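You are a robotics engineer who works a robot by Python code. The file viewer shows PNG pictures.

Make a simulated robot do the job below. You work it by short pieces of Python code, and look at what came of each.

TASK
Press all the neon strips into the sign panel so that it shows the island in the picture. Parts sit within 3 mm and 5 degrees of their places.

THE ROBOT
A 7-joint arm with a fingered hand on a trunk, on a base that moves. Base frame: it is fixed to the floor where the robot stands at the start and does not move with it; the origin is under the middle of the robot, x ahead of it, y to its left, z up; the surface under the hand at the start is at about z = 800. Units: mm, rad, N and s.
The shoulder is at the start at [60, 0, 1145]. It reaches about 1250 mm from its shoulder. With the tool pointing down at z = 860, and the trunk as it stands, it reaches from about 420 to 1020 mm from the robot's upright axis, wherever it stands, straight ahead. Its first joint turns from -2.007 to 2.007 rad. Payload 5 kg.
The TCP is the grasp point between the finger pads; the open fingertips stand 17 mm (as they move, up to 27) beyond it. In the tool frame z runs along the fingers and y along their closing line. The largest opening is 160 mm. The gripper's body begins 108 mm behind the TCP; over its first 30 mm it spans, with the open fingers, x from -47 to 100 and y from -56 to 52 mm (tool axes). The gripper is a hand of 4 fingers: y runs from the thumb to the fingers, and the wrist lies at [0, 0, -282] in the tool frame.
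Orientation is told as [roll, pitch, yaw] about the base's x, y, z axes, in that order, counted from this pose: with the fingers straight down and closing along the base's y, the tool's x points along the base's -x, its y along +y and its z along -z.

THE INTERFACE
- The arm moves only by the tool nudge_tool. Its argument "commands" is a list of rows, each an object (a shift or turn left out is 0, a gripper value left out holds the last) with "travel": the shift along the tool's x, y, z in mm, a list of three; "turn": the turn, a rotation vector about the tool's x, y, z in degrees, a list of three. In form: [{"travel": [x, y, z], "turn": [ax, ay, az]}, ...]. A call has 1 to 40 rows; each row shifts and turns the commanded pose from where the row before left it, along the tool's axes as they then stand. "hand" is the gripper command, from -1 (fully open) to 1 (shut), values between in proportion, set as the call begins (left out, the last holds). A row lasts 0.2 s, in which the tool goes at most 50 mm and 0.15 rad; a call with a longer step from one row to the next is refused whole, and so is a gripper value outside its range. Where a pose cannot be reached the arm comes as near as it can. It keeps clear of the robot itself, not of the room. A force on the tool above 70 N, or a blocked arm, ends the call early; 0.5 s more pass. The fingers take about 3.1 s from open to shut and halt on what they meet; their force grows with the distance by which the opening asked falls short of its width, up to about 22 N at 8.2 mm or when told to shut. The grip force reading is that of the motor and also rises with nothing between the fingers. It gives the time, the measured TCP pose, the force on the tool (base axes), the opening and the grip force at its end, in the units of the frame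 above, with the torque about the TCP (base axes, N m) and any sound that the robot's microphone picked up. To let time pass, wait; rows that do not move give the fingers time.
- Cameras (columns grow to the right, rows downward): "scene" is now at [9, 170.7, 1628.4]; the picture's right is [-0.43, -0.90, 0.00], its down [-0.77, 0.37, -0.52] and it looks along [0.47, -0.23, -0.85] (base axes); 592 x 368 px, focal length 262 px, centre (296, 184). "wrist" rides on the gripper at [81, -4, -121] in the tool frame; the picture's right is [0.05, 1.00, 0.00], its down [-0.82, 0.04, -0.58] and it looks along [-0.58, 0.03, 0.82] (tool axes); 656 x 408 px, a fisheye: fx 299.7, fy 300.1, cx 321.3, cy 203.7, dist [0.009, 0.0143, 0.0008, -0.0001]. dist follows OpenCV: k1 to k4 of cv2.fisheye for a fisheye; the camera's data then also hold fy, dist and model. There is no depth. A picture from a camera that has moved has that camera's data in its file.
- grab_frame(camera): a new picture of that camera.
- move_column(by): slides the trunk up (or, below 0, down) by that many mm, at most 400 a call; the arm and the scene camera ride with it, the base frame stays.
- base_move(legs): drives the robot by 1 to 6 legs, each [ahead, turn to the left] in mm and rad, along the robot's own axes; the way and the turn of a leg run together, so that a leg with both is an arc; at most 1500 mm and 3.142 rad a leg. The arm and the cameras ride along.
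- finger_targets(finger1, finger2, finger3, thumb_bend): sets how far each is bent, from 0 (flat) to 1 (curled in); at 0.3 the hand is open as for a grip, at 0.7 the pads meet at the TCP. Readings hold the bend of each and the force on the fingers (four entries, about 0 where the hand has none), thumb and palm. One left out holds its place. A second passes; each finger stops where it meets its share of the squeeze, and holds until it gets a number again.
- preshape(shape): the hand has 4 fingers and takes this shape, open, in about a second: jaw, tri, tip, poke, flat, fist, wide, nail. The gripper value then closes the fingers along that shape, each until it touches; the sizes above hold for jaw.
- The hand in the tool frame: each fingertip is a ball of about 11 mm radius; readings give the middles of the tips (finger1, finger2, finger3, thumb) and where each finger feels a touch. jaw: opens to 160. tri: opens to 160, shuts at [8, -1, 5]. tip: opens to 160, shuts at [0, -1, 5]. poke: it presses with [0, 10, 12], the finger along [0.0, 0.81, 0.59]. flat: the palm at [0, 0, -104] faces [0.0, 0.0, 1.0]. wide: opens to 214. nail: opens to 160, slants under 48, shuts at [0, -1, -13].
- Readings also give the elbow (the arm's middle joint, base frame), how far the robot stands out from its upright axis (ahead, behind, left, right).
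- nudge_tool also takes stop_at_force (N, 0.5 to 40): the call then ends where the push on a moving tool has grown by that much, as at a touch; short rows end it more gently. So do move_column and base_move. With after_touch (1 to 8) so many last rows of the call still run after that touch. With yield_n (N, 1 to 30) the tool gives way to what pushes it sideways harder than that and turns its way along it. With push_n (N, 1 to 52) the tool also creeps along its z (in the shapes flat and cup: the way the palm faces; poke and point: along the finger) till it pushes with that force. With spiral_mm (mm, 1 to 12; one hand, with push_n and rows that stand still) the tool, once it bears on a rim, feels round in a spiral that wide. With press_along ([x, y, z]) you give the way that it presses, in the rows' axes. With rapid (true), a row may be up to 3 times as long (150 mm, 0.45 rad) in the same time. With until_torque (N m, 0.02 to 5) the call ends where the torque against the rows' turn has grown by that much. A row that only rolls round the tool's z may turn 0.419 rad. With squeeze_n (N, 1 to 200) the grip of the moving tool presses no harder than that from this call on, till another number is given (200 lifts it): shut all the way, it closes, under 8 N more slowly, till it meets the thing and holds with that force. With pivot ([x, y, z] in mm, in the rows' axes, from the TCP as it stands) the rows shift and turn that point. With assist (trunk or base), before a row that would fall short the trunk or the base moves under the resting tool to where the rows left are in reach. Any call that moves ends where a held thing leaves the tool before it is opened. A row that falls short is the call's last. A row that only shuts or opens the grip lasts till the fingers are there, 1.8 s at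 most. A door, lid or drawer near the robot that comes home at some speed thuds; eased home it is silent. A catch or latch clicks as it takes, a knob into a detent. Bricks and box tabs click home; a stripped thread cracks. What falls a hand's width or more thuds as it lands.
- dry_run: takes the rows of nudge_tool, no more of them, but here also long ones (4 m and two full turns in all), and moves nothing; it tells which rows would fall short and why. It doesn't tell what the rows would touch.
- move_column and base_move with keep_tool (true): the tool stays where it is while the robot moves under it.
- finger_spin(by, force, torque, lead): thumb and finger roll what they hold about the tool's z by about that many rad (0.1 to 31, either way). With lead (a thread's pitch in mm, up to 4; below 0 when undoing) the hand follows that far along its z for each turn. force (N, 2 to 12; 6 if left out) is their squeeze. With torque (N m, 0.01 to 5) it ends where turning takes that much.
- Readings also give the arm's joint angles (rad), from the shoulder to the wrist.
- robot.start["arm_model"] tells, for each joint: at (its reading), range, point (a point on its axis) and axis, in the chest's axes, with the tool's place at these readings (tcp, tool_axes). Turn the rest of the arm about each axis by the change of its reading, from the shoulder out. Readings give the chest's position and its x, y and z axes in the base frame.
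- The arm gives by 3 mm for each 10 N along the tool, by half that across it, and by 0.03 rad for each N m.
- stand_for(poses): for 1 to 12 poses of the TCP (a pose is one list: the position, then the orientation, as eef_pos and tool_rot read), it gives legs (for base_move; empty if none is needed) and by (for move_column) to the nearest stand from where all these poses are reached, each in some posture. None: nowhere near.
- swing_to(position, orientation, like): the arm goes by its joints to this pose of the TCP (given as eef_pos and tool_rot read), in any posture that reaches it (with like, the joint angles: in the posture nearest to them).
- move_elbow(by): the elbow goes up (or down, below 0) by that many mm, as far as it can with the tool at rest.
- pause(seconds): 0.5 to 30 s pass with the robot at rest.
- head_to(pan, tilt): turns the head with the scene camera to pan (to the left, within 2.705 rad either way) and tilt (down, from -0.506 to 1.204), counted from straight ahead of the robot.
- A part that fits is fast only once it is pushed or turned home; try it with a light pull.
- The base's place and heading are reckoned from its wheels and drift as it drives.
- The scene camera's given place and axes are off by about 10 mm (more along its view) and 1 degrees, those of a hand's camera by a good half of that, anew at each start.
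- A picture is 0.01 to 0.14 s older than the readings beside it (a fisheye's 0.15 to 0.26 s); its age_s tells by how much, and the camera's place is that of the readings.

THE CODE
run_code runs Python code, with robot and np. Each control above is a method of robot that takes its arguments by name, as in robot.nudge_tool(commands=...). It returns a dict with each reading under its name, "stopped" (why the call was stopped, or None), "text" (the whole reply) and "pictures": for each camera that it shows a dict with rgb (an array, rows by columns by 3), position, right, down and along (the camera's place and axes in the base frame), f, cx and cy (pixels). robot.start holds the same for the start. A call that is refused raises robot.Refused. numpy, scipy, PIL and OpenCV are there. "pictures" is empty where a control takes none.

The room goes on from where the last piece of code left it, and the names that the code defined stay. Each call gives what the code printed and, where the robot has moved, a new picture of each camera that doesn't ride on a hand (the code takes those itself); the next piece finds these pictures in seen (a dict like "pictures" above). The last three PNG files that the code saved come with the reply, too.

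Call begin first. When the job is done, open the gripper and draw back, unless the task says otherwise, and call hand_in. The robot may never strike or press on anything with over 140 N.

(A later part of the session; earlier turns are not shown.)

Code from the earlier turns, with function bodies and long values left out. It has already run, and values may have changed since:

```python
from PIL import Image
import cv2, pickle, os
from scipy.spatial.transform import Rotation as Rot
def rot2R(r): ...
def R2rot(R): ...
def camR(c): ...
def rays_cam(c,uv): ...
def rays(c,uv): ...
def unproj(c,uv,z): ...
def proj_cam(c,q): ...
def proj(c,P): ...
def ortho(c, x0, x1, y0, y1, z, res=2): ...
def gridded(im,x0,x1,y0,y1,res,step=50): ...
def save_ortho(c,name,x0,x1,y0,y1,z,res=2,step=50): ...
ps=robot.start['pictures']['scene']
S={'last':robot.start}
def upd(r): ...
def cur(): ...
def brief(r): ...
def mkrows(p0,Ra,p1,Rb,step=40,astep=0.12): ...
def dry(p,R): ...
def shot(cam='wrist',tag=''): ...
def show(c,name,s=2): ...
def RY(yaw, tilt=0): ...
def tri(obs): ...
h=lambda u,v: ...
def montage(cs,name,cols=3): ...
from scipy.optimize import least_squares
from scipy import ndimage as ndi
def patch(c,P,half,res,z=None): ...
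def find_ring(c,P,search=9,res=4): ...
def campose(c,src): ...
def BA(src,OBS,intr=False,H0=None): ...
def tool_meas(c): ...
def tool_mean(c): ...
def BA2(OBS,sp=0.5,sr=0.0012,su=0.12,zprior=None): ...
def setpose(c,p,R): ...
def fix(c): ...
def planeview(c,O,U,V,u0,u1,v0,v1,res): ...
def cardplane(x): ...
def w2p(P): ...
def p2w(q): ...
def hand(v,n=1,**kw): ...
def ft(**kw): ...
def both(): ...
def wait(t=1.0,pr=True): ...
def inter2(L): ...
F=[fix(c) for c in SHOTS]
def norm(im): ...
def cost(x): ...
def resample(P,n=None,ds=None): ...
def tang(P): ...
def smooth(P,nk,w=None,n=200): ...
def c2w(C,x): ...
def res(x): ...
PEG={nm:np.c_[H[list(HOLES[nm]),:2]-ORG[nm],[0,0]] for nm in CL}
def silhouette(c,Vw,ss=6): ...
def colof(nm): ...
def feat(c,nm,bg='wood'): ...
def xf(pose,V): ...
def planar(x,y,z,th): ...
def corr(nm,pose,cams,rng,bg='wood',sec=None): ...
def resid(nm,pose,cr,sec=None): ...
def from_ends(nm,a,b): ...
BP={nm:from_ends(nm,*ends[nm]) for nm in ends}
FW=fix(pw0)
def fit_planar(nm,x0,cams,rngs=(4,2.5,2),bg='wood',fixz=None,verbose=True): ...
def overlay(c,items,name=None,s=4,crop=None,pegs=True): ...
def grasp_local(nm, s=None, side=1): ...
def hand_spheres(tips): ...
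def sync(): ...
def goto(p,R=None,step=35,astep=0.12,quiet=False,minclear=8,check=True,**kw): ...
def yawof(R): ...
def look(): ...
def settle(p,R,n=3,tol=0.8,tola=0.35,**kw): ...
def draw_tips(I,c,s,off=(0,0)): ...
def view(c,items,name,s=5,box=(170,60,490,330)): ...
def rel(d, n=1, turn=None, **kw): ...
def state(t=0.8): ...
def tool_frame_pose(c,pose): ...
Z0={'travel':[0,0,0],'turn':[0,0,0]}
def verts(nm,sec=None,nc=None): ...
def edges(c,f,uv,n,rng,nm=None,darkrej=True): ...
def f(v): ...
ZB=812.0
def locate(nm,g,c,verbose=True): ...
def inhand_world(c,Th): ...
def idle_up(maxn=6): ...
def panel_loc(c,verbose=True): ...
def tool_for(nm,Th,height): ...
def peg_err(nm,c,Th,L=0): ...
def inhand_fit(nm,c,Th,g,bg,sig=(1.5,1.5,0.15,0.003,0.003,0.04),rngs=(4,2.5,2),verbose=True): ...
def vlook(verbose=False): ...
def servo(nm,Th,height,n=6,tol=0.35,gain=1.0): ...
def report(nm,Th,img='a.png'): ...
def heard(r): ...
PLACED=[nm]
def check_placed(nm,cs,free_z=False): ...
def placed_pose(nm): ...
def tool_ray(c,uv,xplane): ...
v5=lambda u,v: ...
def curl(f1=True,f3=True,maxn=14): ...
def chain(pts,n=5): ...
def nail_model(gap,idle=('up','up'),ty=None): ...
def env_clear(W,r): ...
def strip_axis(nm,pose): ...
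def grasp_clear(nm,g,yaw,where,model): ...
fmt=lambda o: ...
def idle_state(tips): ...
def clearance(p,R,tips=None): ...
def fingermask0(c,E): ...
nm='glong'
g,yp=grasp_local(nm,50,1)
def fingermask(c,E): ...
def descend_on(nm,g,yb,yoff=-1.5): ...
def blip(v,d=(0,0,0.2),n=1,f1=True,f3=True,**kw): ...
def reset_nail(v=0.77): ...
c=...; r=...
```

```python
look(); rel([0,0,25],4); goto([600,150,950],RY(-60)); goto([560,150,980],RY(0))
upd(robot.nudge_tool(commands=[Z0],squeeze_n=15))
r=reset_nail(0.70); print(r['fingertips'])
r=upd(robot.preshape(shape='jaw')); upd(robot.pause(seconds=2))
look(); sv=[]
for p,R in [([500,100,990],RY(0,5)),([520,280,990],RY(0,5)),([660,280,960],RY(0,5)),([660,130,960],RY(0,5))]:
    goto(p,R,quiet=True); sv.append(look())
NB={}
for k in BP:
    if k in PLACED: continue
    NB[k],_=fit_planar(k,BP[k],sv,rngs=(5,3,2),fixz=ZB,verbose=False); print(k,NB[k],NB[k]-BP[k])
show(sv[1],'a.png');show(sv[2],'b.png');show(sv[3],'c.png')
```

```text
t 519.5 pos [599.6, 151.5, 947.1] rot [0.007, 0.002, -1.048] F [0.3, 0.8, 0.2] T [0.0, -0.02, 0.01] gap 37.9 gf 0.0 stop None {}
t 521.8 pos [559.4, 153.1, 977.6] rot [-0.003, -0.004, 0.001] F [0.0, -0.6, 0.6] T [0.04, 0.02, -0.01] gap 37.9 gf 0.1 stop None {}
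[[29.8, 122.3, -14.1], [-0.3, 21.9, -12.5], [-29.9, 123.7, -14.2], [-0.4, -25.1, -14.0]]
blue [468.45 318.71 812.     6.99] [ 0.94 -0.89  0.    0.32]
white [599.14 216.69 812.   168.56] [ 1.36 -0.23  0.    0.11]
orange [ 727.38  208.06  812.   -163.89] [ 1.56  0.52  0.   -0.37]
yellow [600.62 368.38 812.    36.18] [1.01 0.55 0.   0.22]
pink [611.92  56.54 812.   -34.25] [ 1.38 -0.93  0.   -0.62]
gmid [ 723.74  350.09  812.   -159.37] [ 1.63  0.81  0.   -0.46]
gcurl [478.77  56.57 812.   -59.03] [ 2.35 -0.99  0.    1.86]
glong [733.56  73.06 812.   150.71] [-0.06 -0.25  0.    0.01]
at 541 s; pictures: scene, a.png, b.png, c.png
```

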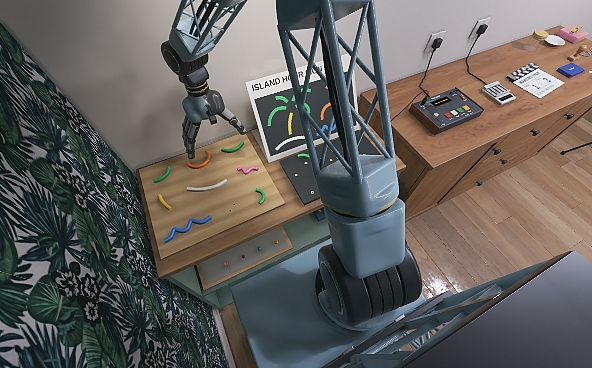

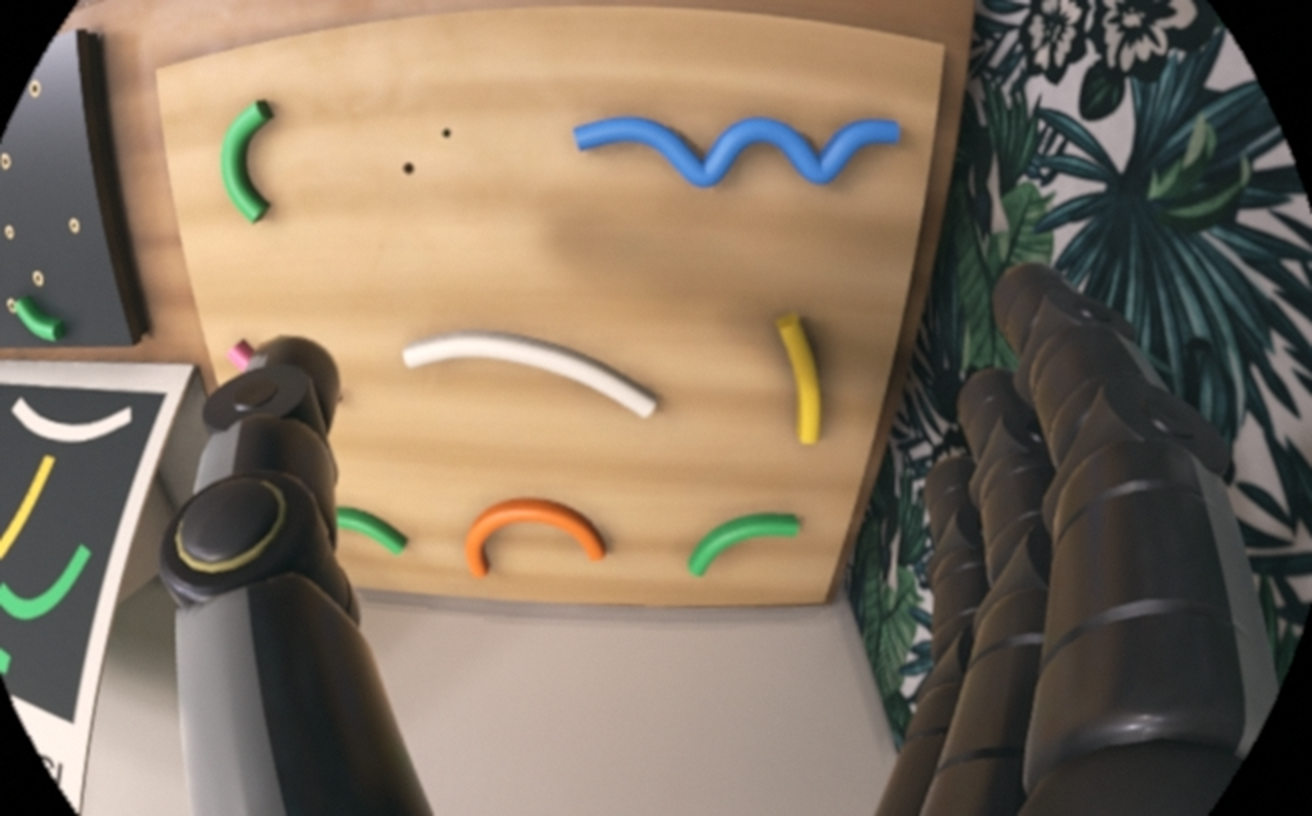

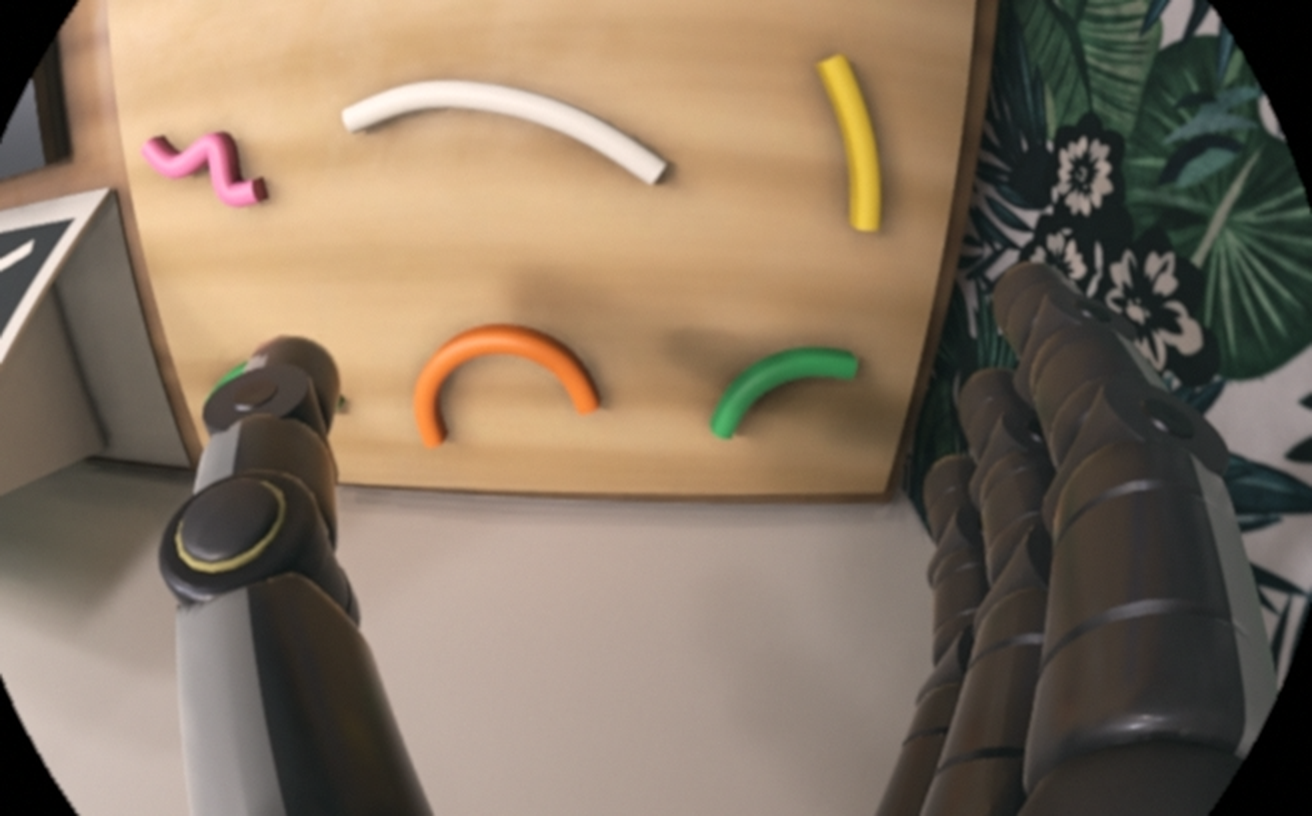

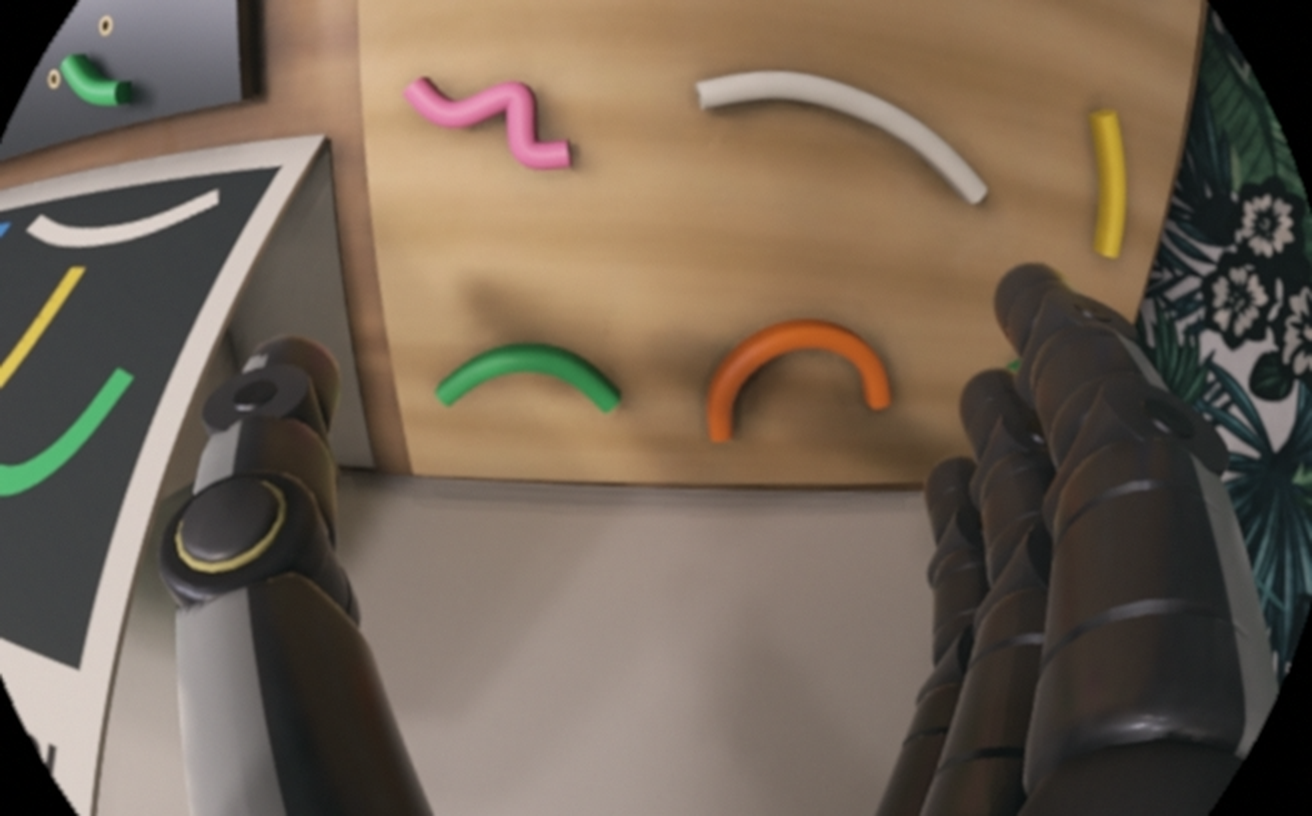

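```python
BP.update(NB)
goto([560,-150,1080],RY(0),quiet=True)
sc=robot.grab_frame(camera='scene')['pictures']['scene']; print(sc['position'],sc['along'],ps['position'],ps['along'])
A=cv2.cvtColor(ps['rgb'],cv2.COLOR_RGB2GRAY).astype(np.float32); B=cv2.cvtColor(sc['rgb'],cv2.COLOR_RGB2GRAY).astype(np.float32)
def shift(u,v,hw=9):
    a=cv2.GaussianBlur(A,(0,0),0.8); b=cv2.GaussianBlur(B,(0,0),0.8)
    yy,xx=np.mgrid[v-hw:v+hw+1,u-hw:u+hw+1]; t=a[yy,xx]; t=(t-t.mean())/t.std()
    def f(d):
        w=ndi.map_coordinates(b,[yy+d[1],xx+d[0]],order=3); return ((w-w.mean())/w.std()-t).ravel()
    s=least_squares(f,[0.01,0.01],diff_step=None); z=812
    return s.x,(unproj(ps,[u+s.x[0],v+s.x[1]],z)-unproj(ps,[u,v],z))[0][:2]
for n_,(u,v) in dict(board_fl=(162,257),board_fr=(283,204),board_br=(246,135),orange=(199,160),glong=(233,148),pink=(248,170),blue=(188,228),gcurl=(260,197),table_fl=(159,276),card_bl=(270,158),card_tl=(249,85),wallp=(140,285),drawer=(200,285)).items():
    print(n_,*shift(u,v))
print(S['last']['robot x, y, heading'])
for c_,pts in [(sv[1],[h(850,605),h(890,740)]),(sv[2],[h(903,497),h(925,535)]),(F[0],[h(880,580),h(915,685)]),(FW,[h(727,600),h(757,800)])]:
    d=rays(c_,pts); p_=c_['position']; print([ (p_+dd*(457.5-p_[1])/dd[1]).round(1) for dd in d])
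```

```text
[   9.4  170.7 1628.3] [ 0.47 -0.23 -0.85] [   9.   170.7 1628.4] [ 0.47 -0.23 -0.85]
board_fl [ 0.08 -0.46] [ 1.36 -0.49]
board_fr [-0.16 -0.74] [ 2.89 -0.65]
board_br [-0.33 -0.2 ] [1.64 0.87]
orange [-0.34 -0.37] [2.32 0.72]
glong [-0.43 -0.26] [2.01 1.12]
pink [-0.24 -0.44] [2.31 0.11]
blue [ 0.   -0.42] [ 1.46 -0.35]
gcurl [-0.22 -0.58] [ 2.53 -0.14]
table_fl [-0.11  0.04] [0.01 0.32]
card_bl [-0.14 -0.  ] [0.25 0.49]
card_tl [-0.07  0.02] [0.04 0.33]
wallp [-0.08  0.06] [-0.07  0.24]
drawer [-0.06  0.03] [0.01 0.19]
[-0.7, 2.5, -0.002]
[array([810. , 457.5, 799.8]), array([815.2, 457.5, 924. ])]
[array([816.4, 457.5, 785. ]), array([815.2, 457.5, 824.6])]
[array([813.1, 457.5, 828.5]), array([811.6, 457.5, 955.3])]
[array([829.6, 457.5, 821.3]), array([ 802.6,  457.5, 1044.6])]
at 543 s; pictures: scene
```

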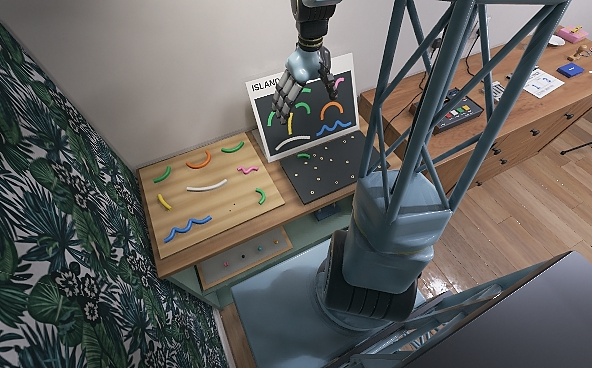

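```python
BP0={k:v.copy() for k,v in BP.items()}
look(); goto([538,205,950],RY(0)); hand(0.35); wait(1)
c=settle([538,205,850],RY(0),n=2)
r=rel([0,0,-12],3); r=rel([0,0,-14],20,stop_at_force=3); print(r['stopped']); 
r=upd(robot.nudge_tool(commands=[Z0]*6,push_n=14)); r=state(0.5); print(r.get('touch'))
cb=look()
r=rel([-15,-2,0],10,push_n=14); brief(r); print(r.get('touch'))
c=look(); 
I=np.hstack([cb['rgb'],c['rgb']]); Image.fromarray(I).save('a.png')
```

```text
t 546.6 pos [534.4, 208.0, 951.8] rot [0.0, 0.002, -0.005] F [0.4, -0.3, 0.9] T [-0.03, -0.03, 0.0] gap 159.7 gf 0.1 stop None {}
  gap 51.6 [[29.7, 36.4, 5.5], [0.4, 36.5, 5.5], [-30.1, 35.5, 6.1], [-0.2, -38.8, 3.8]] [0.57, 0.57, 0.57, 0.57] [0.1, 0.1, 0.0, 0.0, 0.0, 0.0] 0.0
settled 1 err [ 0.34  0.99 -1.04] [-0.07 -0.26  0.25]
stopped in row 10: the force on the tool changed by as much as was asked; the commanded pose now lies on the row's line, as far along as the tool got
  pos [539.5, 205.7, 830.7] F [0.1, -1.8, 14.1] T [0.13, 0.17, 0.03] gap 51.8 gf 0.1 ff [4.9, 4.6, 0.0, 0.0, 4.7, 0.0] tips [[29.7, 36.4, 5.5], [0.3, 36.3, 6.0], [-30.1, 35.5, 6.1], [-0.2, -38.8, 3.8]]
[[31.3, 35.6, 18.9], [0.4, 36.5, 19.4], None, [1.6, -44.2, 18.5]]
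t 561.6 pos [525.8, 203.8, 830.4] rot [0.002, -0.005, 0.005] F [4.1, 0.1, 12.7] T [0.18, 0.08, -0.07] gap 53.6 gf 0.0 stop None {}
[[32.9, 37.0, 18.3], [3.1, 36.1, 18.4], None, [4.2, -45.5, 18.1]]
at 562 s; pictures: scene, a.png
```

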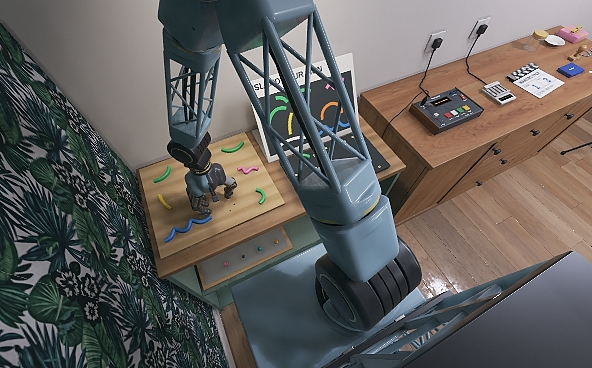

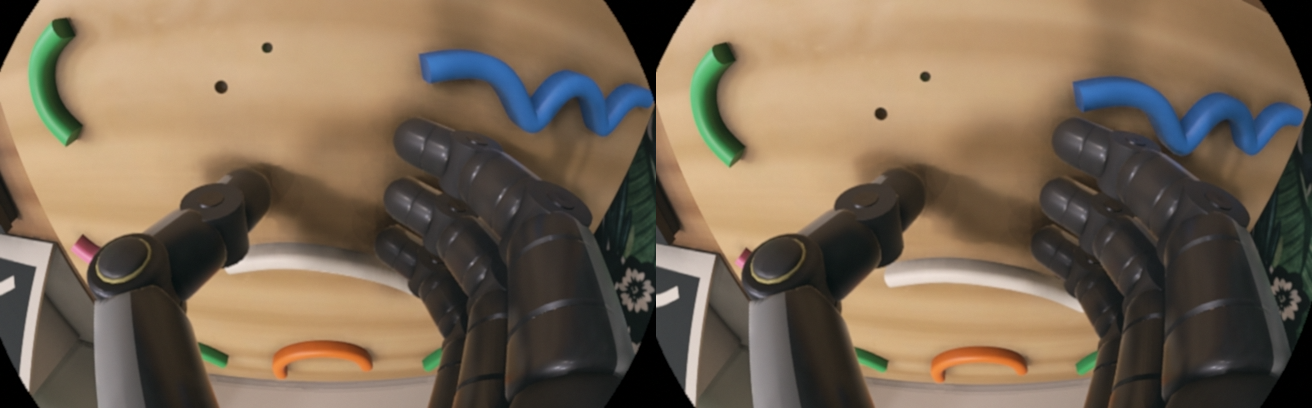

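```python
look(); rel([3,0,45],5); look()
g_,y_=grasp_local('white',66,-1); gw=xf(planar(*BP['white']),np.r_[g_,0]); yw=(y_+BP['white'][3]+180)%360-180; print(gw,yw)
R=RY(yw); p=gw-R@np.array([0,36.3-26,0]); 
goto([p[0],p[1],880],RY(yw/2),quiet=True); goto([p[0],p[1],860],R,quiet=True)
c=settle([p[0],p[1],845],R,n=2); x_,gt=locate('white',g_,c)
r=rel([0,0,-18],20,stop_at_force=3); print(r['stopped']); r=state(0.5); print(r.get('touch'))
rel([0,0,0.8]); cb=look(); x_,gt=locate('white',g_,cb)
r=rel([-28,-3,0],20,stop_at_force=12); brief(r); print(r.get('touch'),r['finger forces'])
c=look(); Image.fromarray(np.hstack([cb['rgb'],c['rgb']])).save('a.png')
```

```text
[589.1 212.3 812. ] -101.71058607667817
settled 1 err [ 1.18 -0.38 -0.04] [-0.06  0.28  0.06]
  pose [598.95 215.87 812.   168.63] grasp point in tool [-0.66  9.2  32.92]
stopped in row 18: the force on the tool changed by as much as was asked; the commanded pose now lies on the row's line, as far along as the tool got
  pos [580.3, 216.4, 831.3] F [-0.2, -0.7, 0.8] T [-0.01, -0.02, -0.04] gap 50.7 gf 0.0 ff [0.4, 0.2, 0.0, 0.0, 0.1, 0.1] tips [[30.8, 35.4, 5.6], [0.5, 36.6, 6.9], [-30.1, 35.5, 6.1], [-0.8, -39.1, 5.1]]
[[32.7, 35.4, 19.6], None, None, None]
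  pose [598.74 215.31 812.   168.46] grasp point in tool [-2.44 10.19 20.83]
t 580.8 pos [555.4, 213.9, 835.7] rot [0.006, -0.009, -1.77] F [2.3, 0.3, 8.1] T [-0.31, -0.26, 0.05] gap 51.5 gf 0.1 stop None {}
[None, None, [-32.4, 33.8, 13.3], None] [0.0, 0.2, 10.5, 0.0, 0.0, 0.1]
at 581 s; pictures: scene, a.png
```

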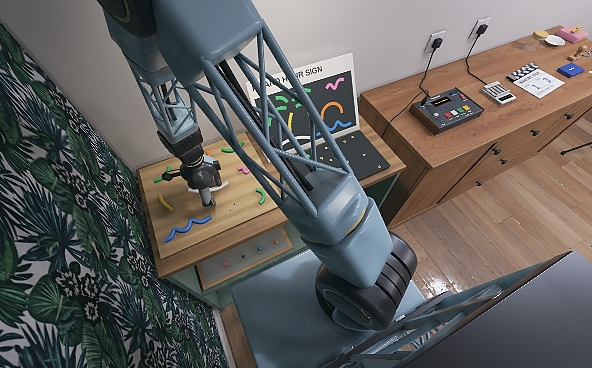

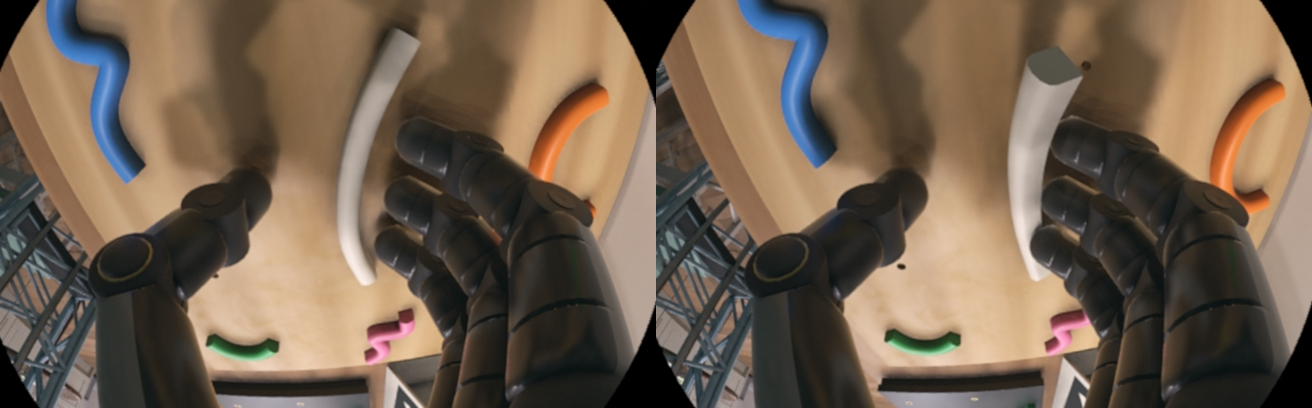

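```python
show(c,'a.png',3)
sc=robot.grab_frame(camera='scene')['pictures']['scene']
Image.fromarray(sc['rgb'][130:260,140:300]).resize((1280,1040),Image.LANCZOS).save('b.png')
for k in ('blue','orange','gcurl','pink'):
    best=None
    for dx in (0,-4,-8,-12,-16):
        try:
            x_,cr=fit_planar(k,BP[k]+[dx,0,0,0],[c],fixz=ZB,verbose=False); n_=len(cr[0][1]); m=np.median(np.abs(resid(k,planar(*x_),cr)))
            if best is None or n_/(m+0.3)>best[0]: best=(n_/(m+0.3),x_)
        except Exception as ex: pass
    print(k,best[1]-BP[k] if best else None)
```

```text
blue [-1.45 -0.59  0.   -0.35]
orange [-0.41 -0.41  0.   -0.07]
gcurl [-2.09 -4.28  0.   -0.39]
pink [-0.6  -1.64  0.    1.28]
at 581 s; pictures: a.png, b.png
```

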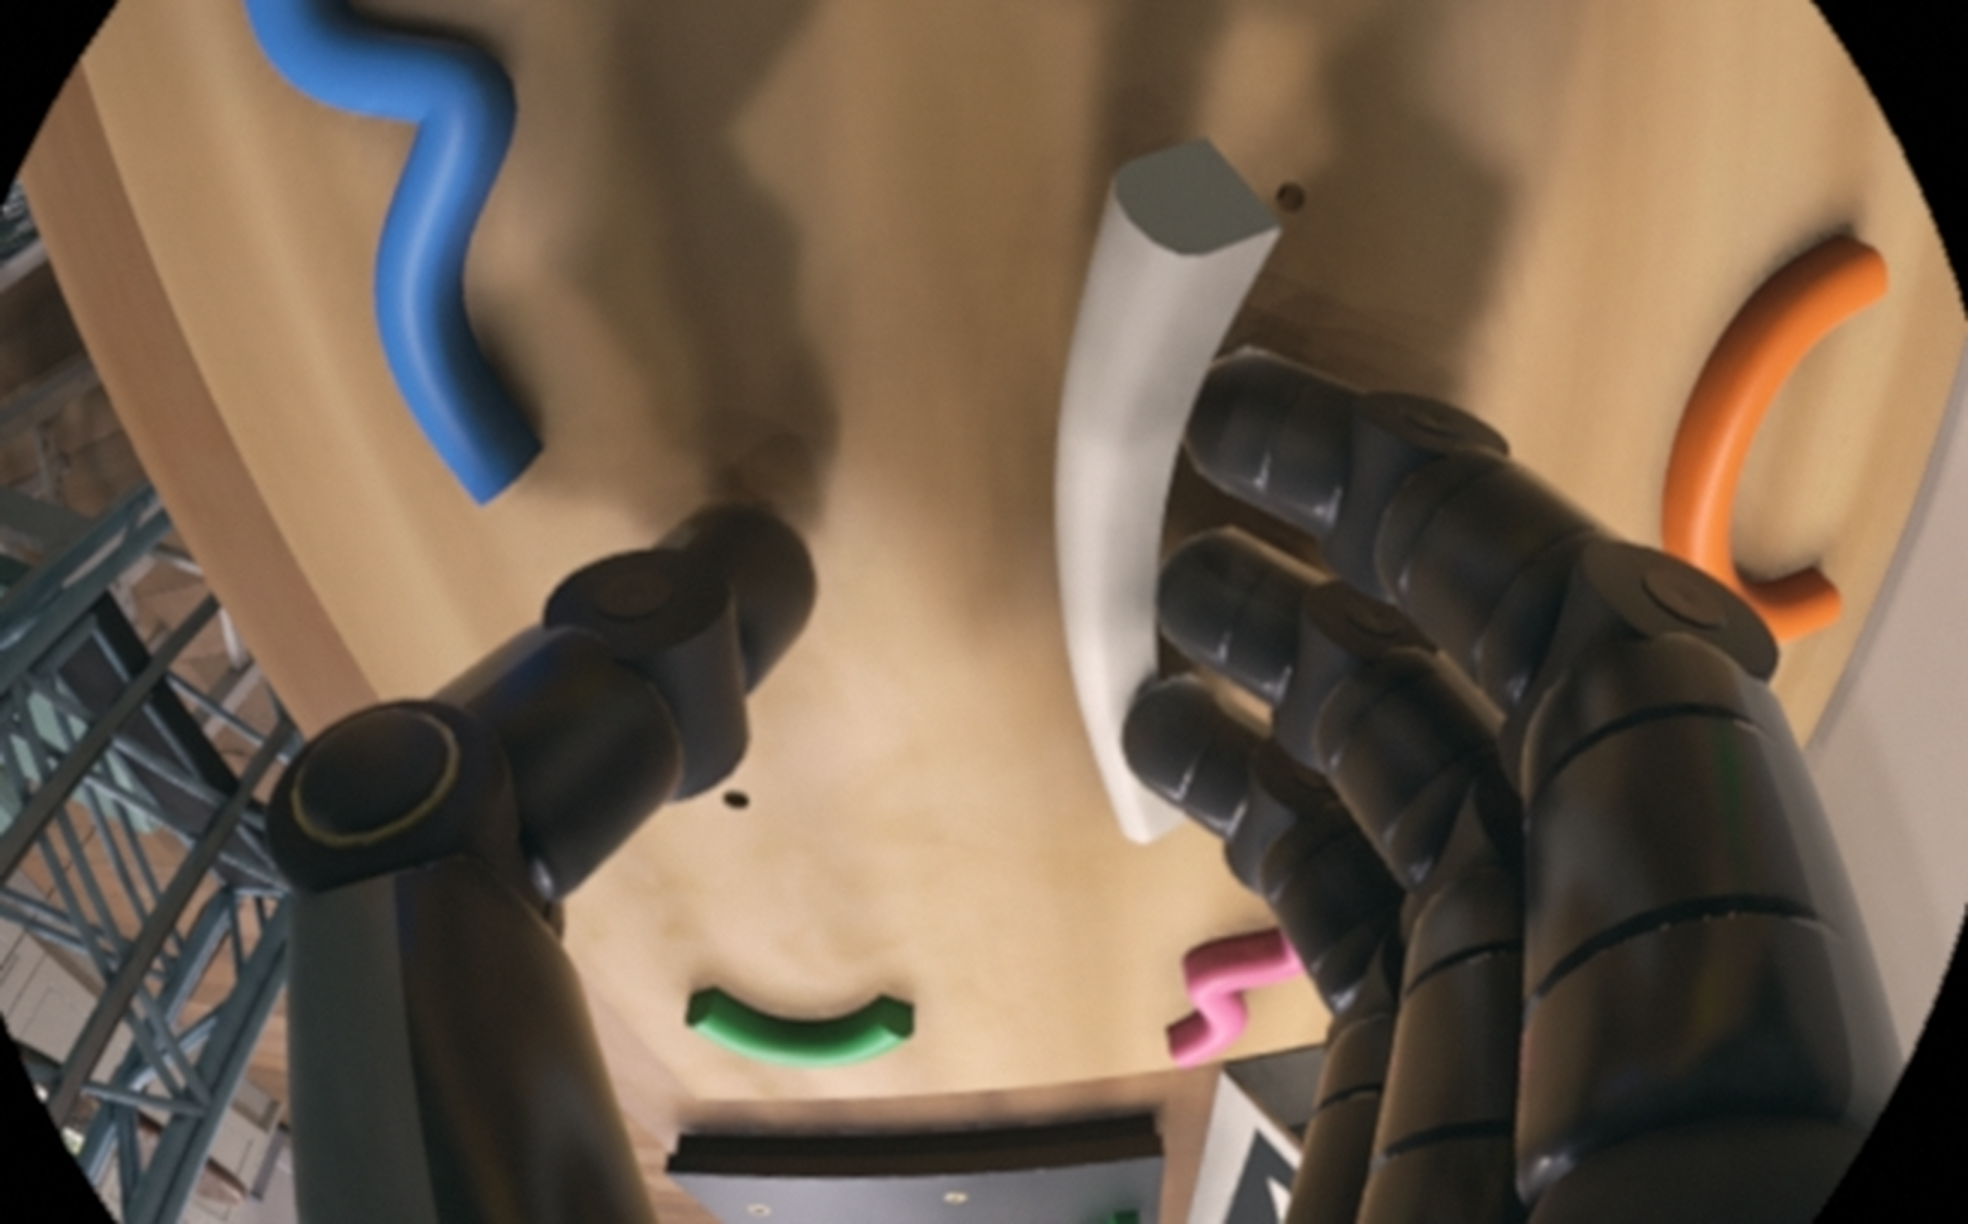

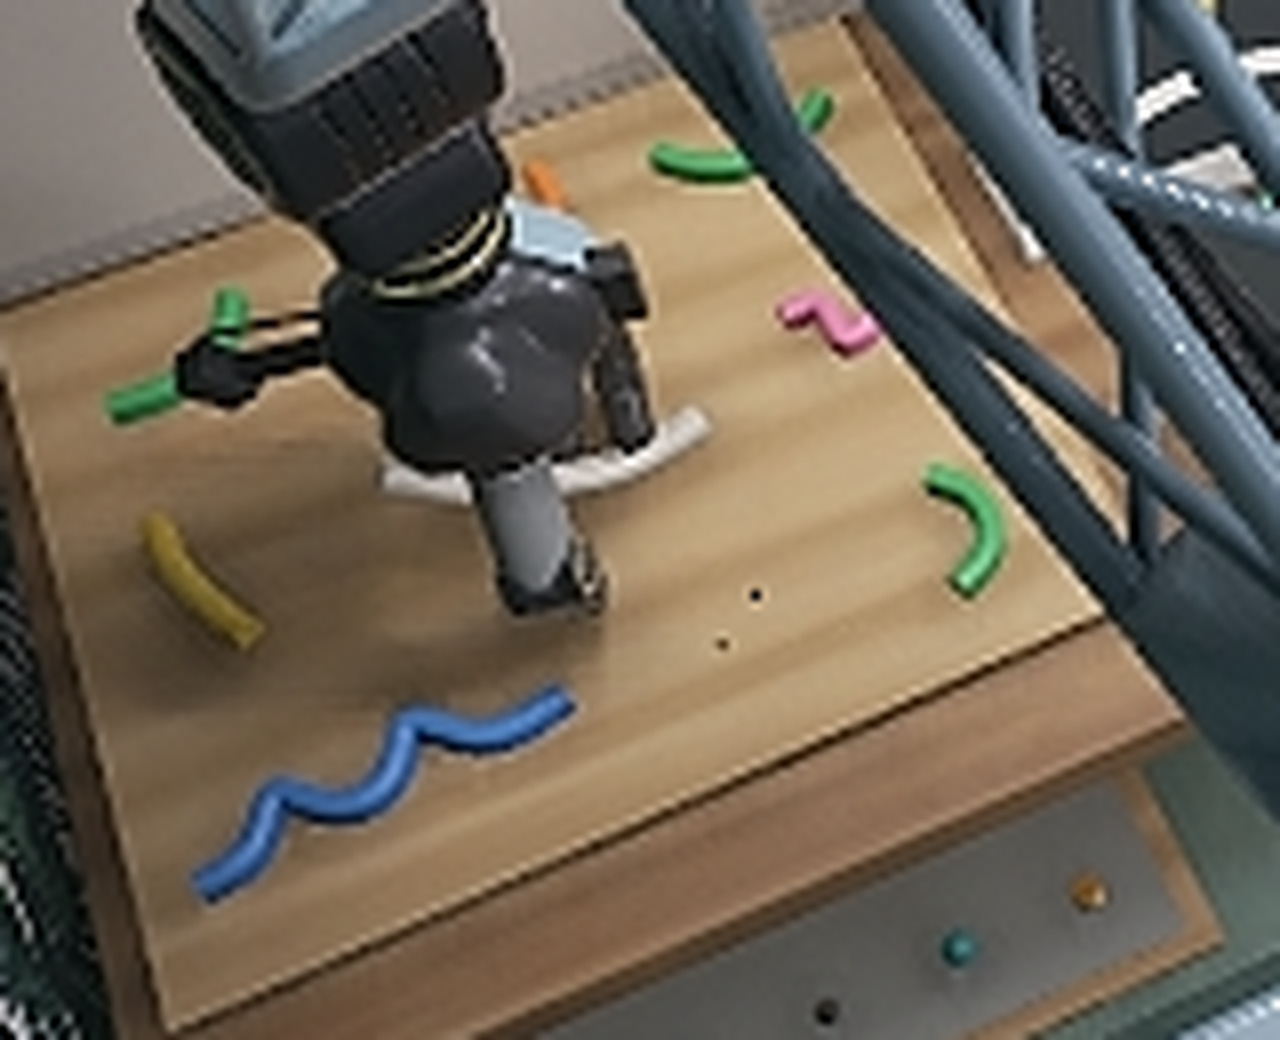

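```python
def pose_from(x): return Rot.from_rotvec(x[3:6]).as_matrix(),np.array(x[:3])
def pose_to(p): return np.r_[p[1],Rot.from_matrix(p[0]).as_rotvec()]
def fit6(nm,pose,cams,rngs=(5,3,2,2),bg='wood',extra=None):
    x=pose_to(pose)
    for rng in rngs:
        cr=corr(nm,pose_from(x),cams,rng,bg)
        f=lambda v:np.r_[resid(nm,pose_from(v),cr),extra(pose_from(v)) if extra else []]
        s=least_squares(f,x,loss='cauchy',f_scale=0.6,x_scale=[1,1,1,.02,.02,.02]); x=s.x
    print('  fit6 n',[len(k[1]) for k in cr],'mad %.2f'%np.median(np.abs(s.fun))); return pose_from(x)
def describe(nm,pose):
    V=xf(pose,verts(nm)); print('  up',pose[0][:,2],'tilt %.1f'%np.degrees(np.arccos(pose[0][2,2])),'minz %.1f'%V[...,2].min(),'at ring',np.unravel_index(V[...,2].argmin(),V.shape[:2]))
    print('  peg roots',xf(pose,PEG[nm]).round(1).tolist(),'tips',xf(pose,PEG[nm]-[0,0,7.5]).round(1).tolist())
V=verts('white'); t3=lambda u,v:(np.array([u,v])+.5)/3-.5
P0=planar(*BP['white']); print('holes',xf(P0,PEG['white']))
a_,b_=V[-1,17],V[-1,24]; top=V[-1,7]
ua,ub=proj(cb,xf(P0,np.array([a_,b_]))); print(ua,ub)
if ua[0]>ub[0]: a_,b_=b_,a_
P3=np.array([a_,b_,top,V[0,7]]); U=np.array([t3(1207,138),t3(1281,229),t3(1135,222),t3(1135,835)])
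s=least_squares(lambda v:np.r_[(proj(c,xf(pose_from(v),P3))-U).ravel(),(xf(pose_from(v),PEG['white'][0]-[0,0,5])-xf(P0,PEG['white'][0]))*0.3],pose_to(P0),x_scale=[1,1,1,.02,.02,.02]); print(s.fun)
PW=fit6('white',pose_from(s.x),[c]); describe('white',PW)
overlay(c,[('white',PW)],'a.png',3)
```

```text
holes [[588.46 168.53 812.  ]
 [609.83 264.85 812.  ]]
[415.87  37.82] [393.34  24.37]
[-0.17  0.5   0.28 -0.18 -0.1  -0.22  0.01 -0.24 -0.28 -0.21  0.99]
  fit6 n [210] mad 0.17
  up [-0.92 -0.14  0.37] tilt 68.2 minz 813.6 at ring (np.int64(26), np.int64(24))
  peg roots [[581.0, 168.6, 818.8], [581.5, 260.8, 854.0]] tips [[587.9, 169.6, 816.1], [588.3, 261.8, 851.2]]
at 581 s; pictures: a.png
```

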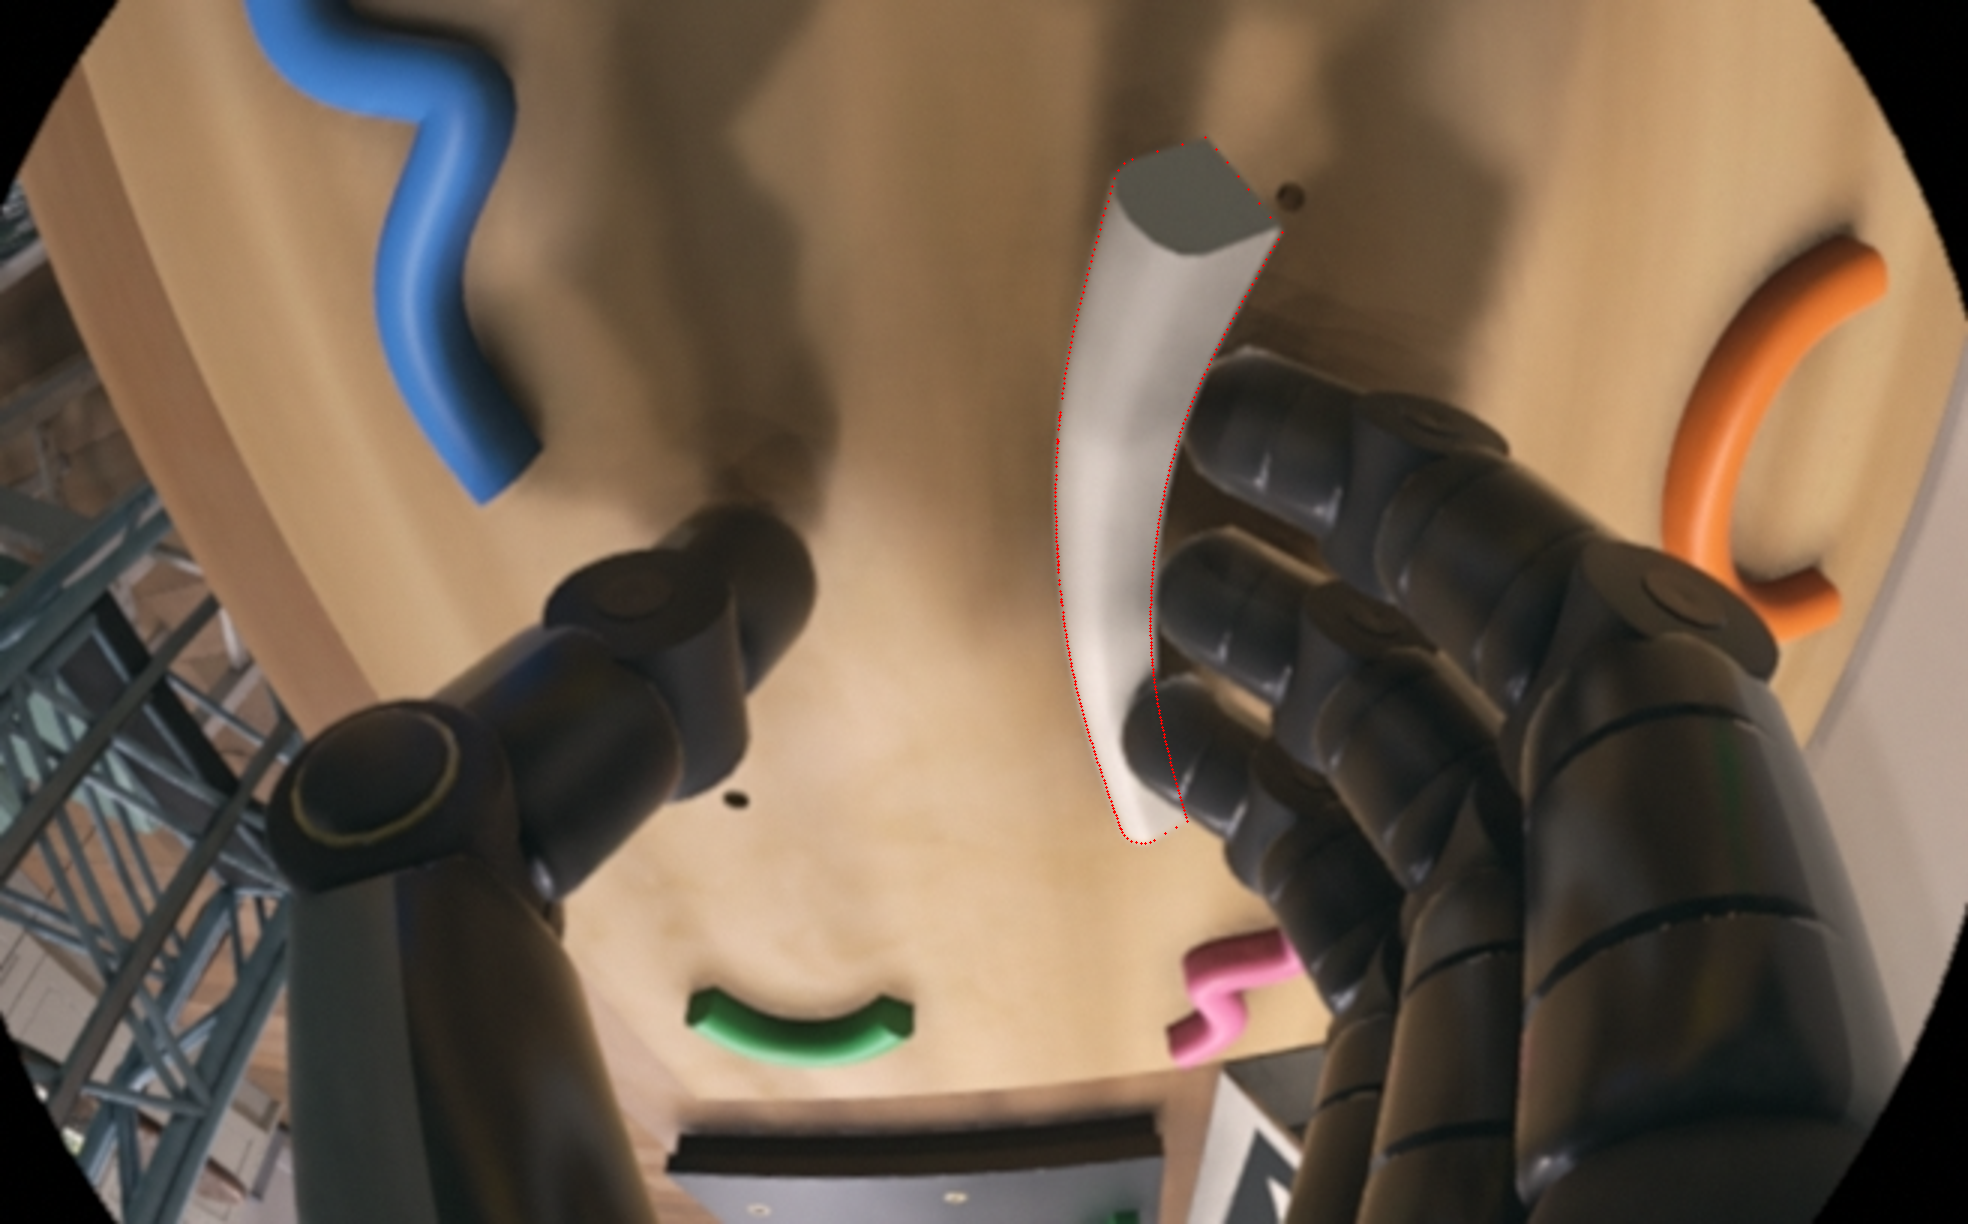

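```python
cs=[]
for i in range(3):
    r=rel([3.0,0.35,0],8); r=state(0.5); print(r.get('touch'))
    c=look(); cs.append(c)
    try:
        PW=fit6('white',PW,[c],rngs=(12,10,8,5,3,2,2)); describe('white',PW)
    except Exception as ex: print(ex)
    if max(r['finger forces'])<0.6: break
montage(cs,'b.png',3); overlay(c,[('white',PW)],'a.png',2)
```

```text
pos [556.6, 214.2, 834.9] F [1.6, 0.7, 7.4] T [-0.25, -0.25, 0.11] gap 51.6 gf 0.0 ff [0.0, 0.7, 7.9, 0.1, 0.1, 0.0] tips [[30.0, 37.2, 6.2], [1.1, 36.5, 5.7], [-29.6, 37.3, 5.6], [-0.8, -39.1, 5.1]]
[None, [-0.7, 28.2, 7.5], [-32.3, 33.1, 12.0], None]
  fit6 n [199] mad 0.17
  up [-0.84 -0.14  0.52] tilt 58.4 minz 817.9 at ring (np.int64(25), np.int64(24))
  peg roots [[580.9, 174.0, 822.6], [585.9, 266.8, 855.5]] tips [[587.2, 175.0, 818.7], [592.2, 267.9, 851.6]]
  pos [559.7, 214.2, 833.2] F [2.4, 1.4, 5.7] T [-0.21, -0.22, 0.09] gap 51.0 gf 0.0 ff [0.1, 0.6, 5.4, 0.0, 0.0, 0.1] tips [[30.0, 37.2, 6.2], [-0.1, 37.1, 6.0], [-29.6, 37.3, 5.6], [-0.8, -39.1, 5.1]]
[None, [-0.7, 27.0, 8.8], [-32.2, 32.2, 11.6], None]
  fit6 n [221] mad 0.15
  up [-0.72 -0.13  0.68] tilt 47.1 minz 812.9 at ring (np.int64(27), np.int64(24))
  peg roots [[582.9, 168.2, 817.1], [591.1, 262.8, 843.9]] tips [[588.3, 169.2, 812.0], [596.5, 263.8, 838.8]]
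  pos [563.6, 214.9, 832.9] F [1.6, -0.4, 2.2] T [-0.03, -0.02, 0.04] gap 51.4 gf 0.0 ff [0.0, 0.0, 1.6, 0.0, 0.1, 0.0] tips [[30.0, 37.2, 6.2], [-0.3, 35.7, 5.3], [-29.8, 37.2, 5.7], [-0.8, -39.1, 5.1]]
[None, None, [-33.8, 30.6, 11.5], None]
  fit6 n [236] mad 0.13
  up [-0.55 -0.07  0.83] tilt 33.7 minz 814.5 at ring (np.int64(39), np.int64(24))
  peg roots [[584.9, 164.6, 818.5], [593.7, 261.9, 832.1]] tips [[589.1, 165.1, 812.2], [597.8, 262.4, 825.9]]
at 590 s; pictures: scene, b.png, a.png
```

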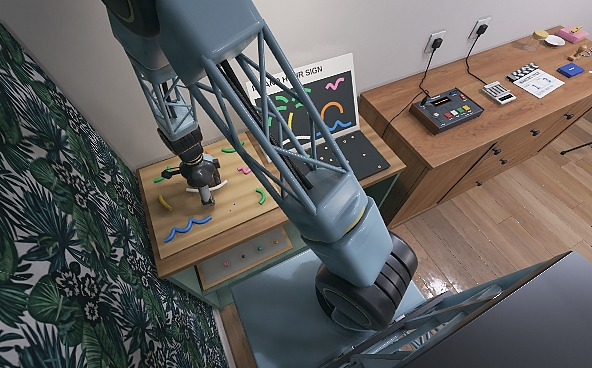

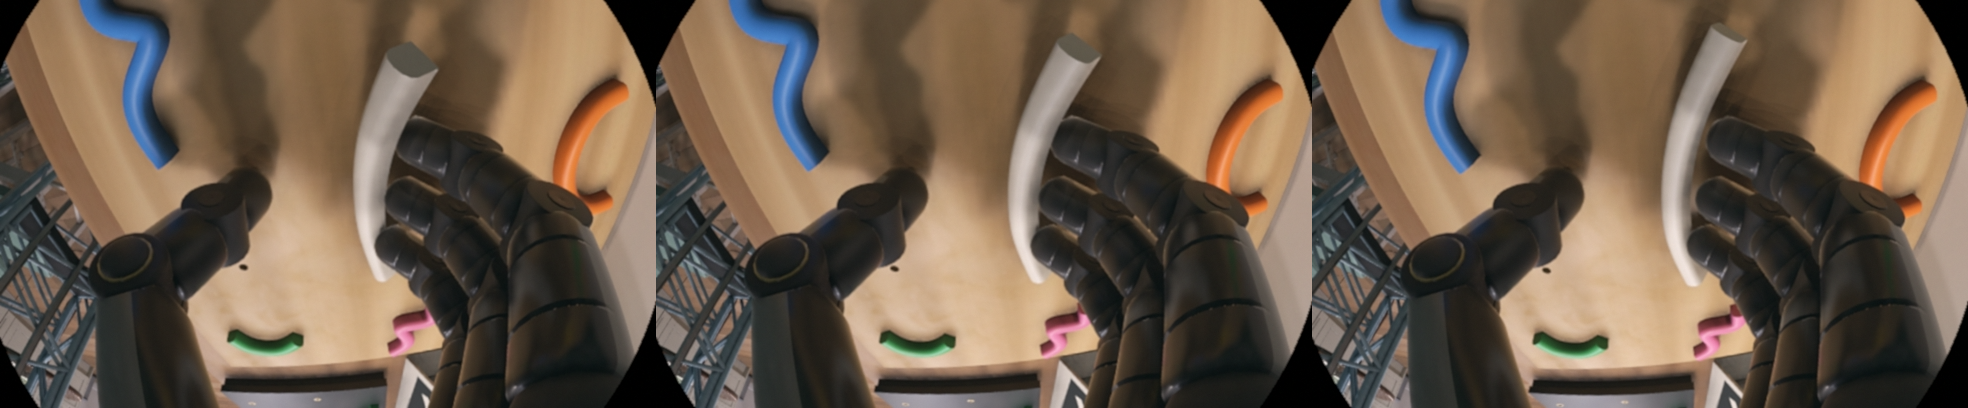

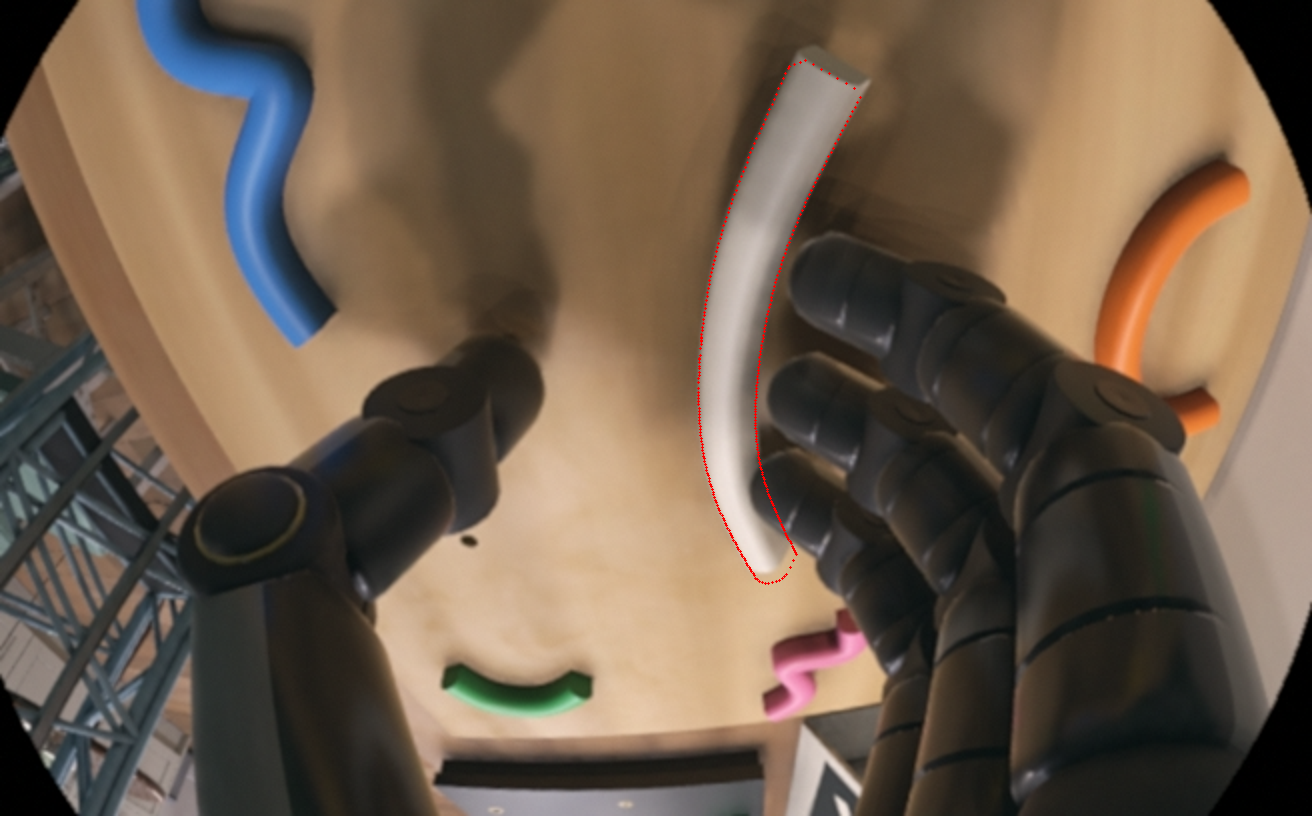

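```python
cs=[]
for i in range(3):
    r=rel([2.5,0.3,0],8); r=state(0.6); print(r.get('touch'),heard(r))
    c=look(); cs.append(c)
    if max(r['finger forces'])<0.3 and i>0: break
montage(cs,'b.png',3); show(c,'a.png',2)
```

```text
pos [565.6, 214.1, 832.2] F [-0.5, 0.2, 0.5] T [0.0, 0.0, 0.03] gap 50.8 gf 0.1 ff [0.0, 0.1, 0.7, 0.1, 0.1, 0.0] tips [[30.0, 37.2, 6.2], [-0.3, 35.7, 5.3], [-29.5, 35.6, 5.9], [-0.8, -39.1, 5.1]]
[None, None, [-33.7, 28.6, 11.3], None] []
  pos [568.4, 214.1, 831.9] F [-0.4, 0.0, -0.7] T [0.04, -0.02, 0.01] gap 51.1 gf 0.1 ff [0.0, 0.0, 0.0, 0.0, 0.0, 0.2] tips [[30.0, 37.2, 6.2], [-0.3, 35.7, 5.3], [-29.8, 37.3, 6.5], [-0.8, -39.1, 5.1]]
None []
at 596 s; pictures: scene, b.png, a.png
```

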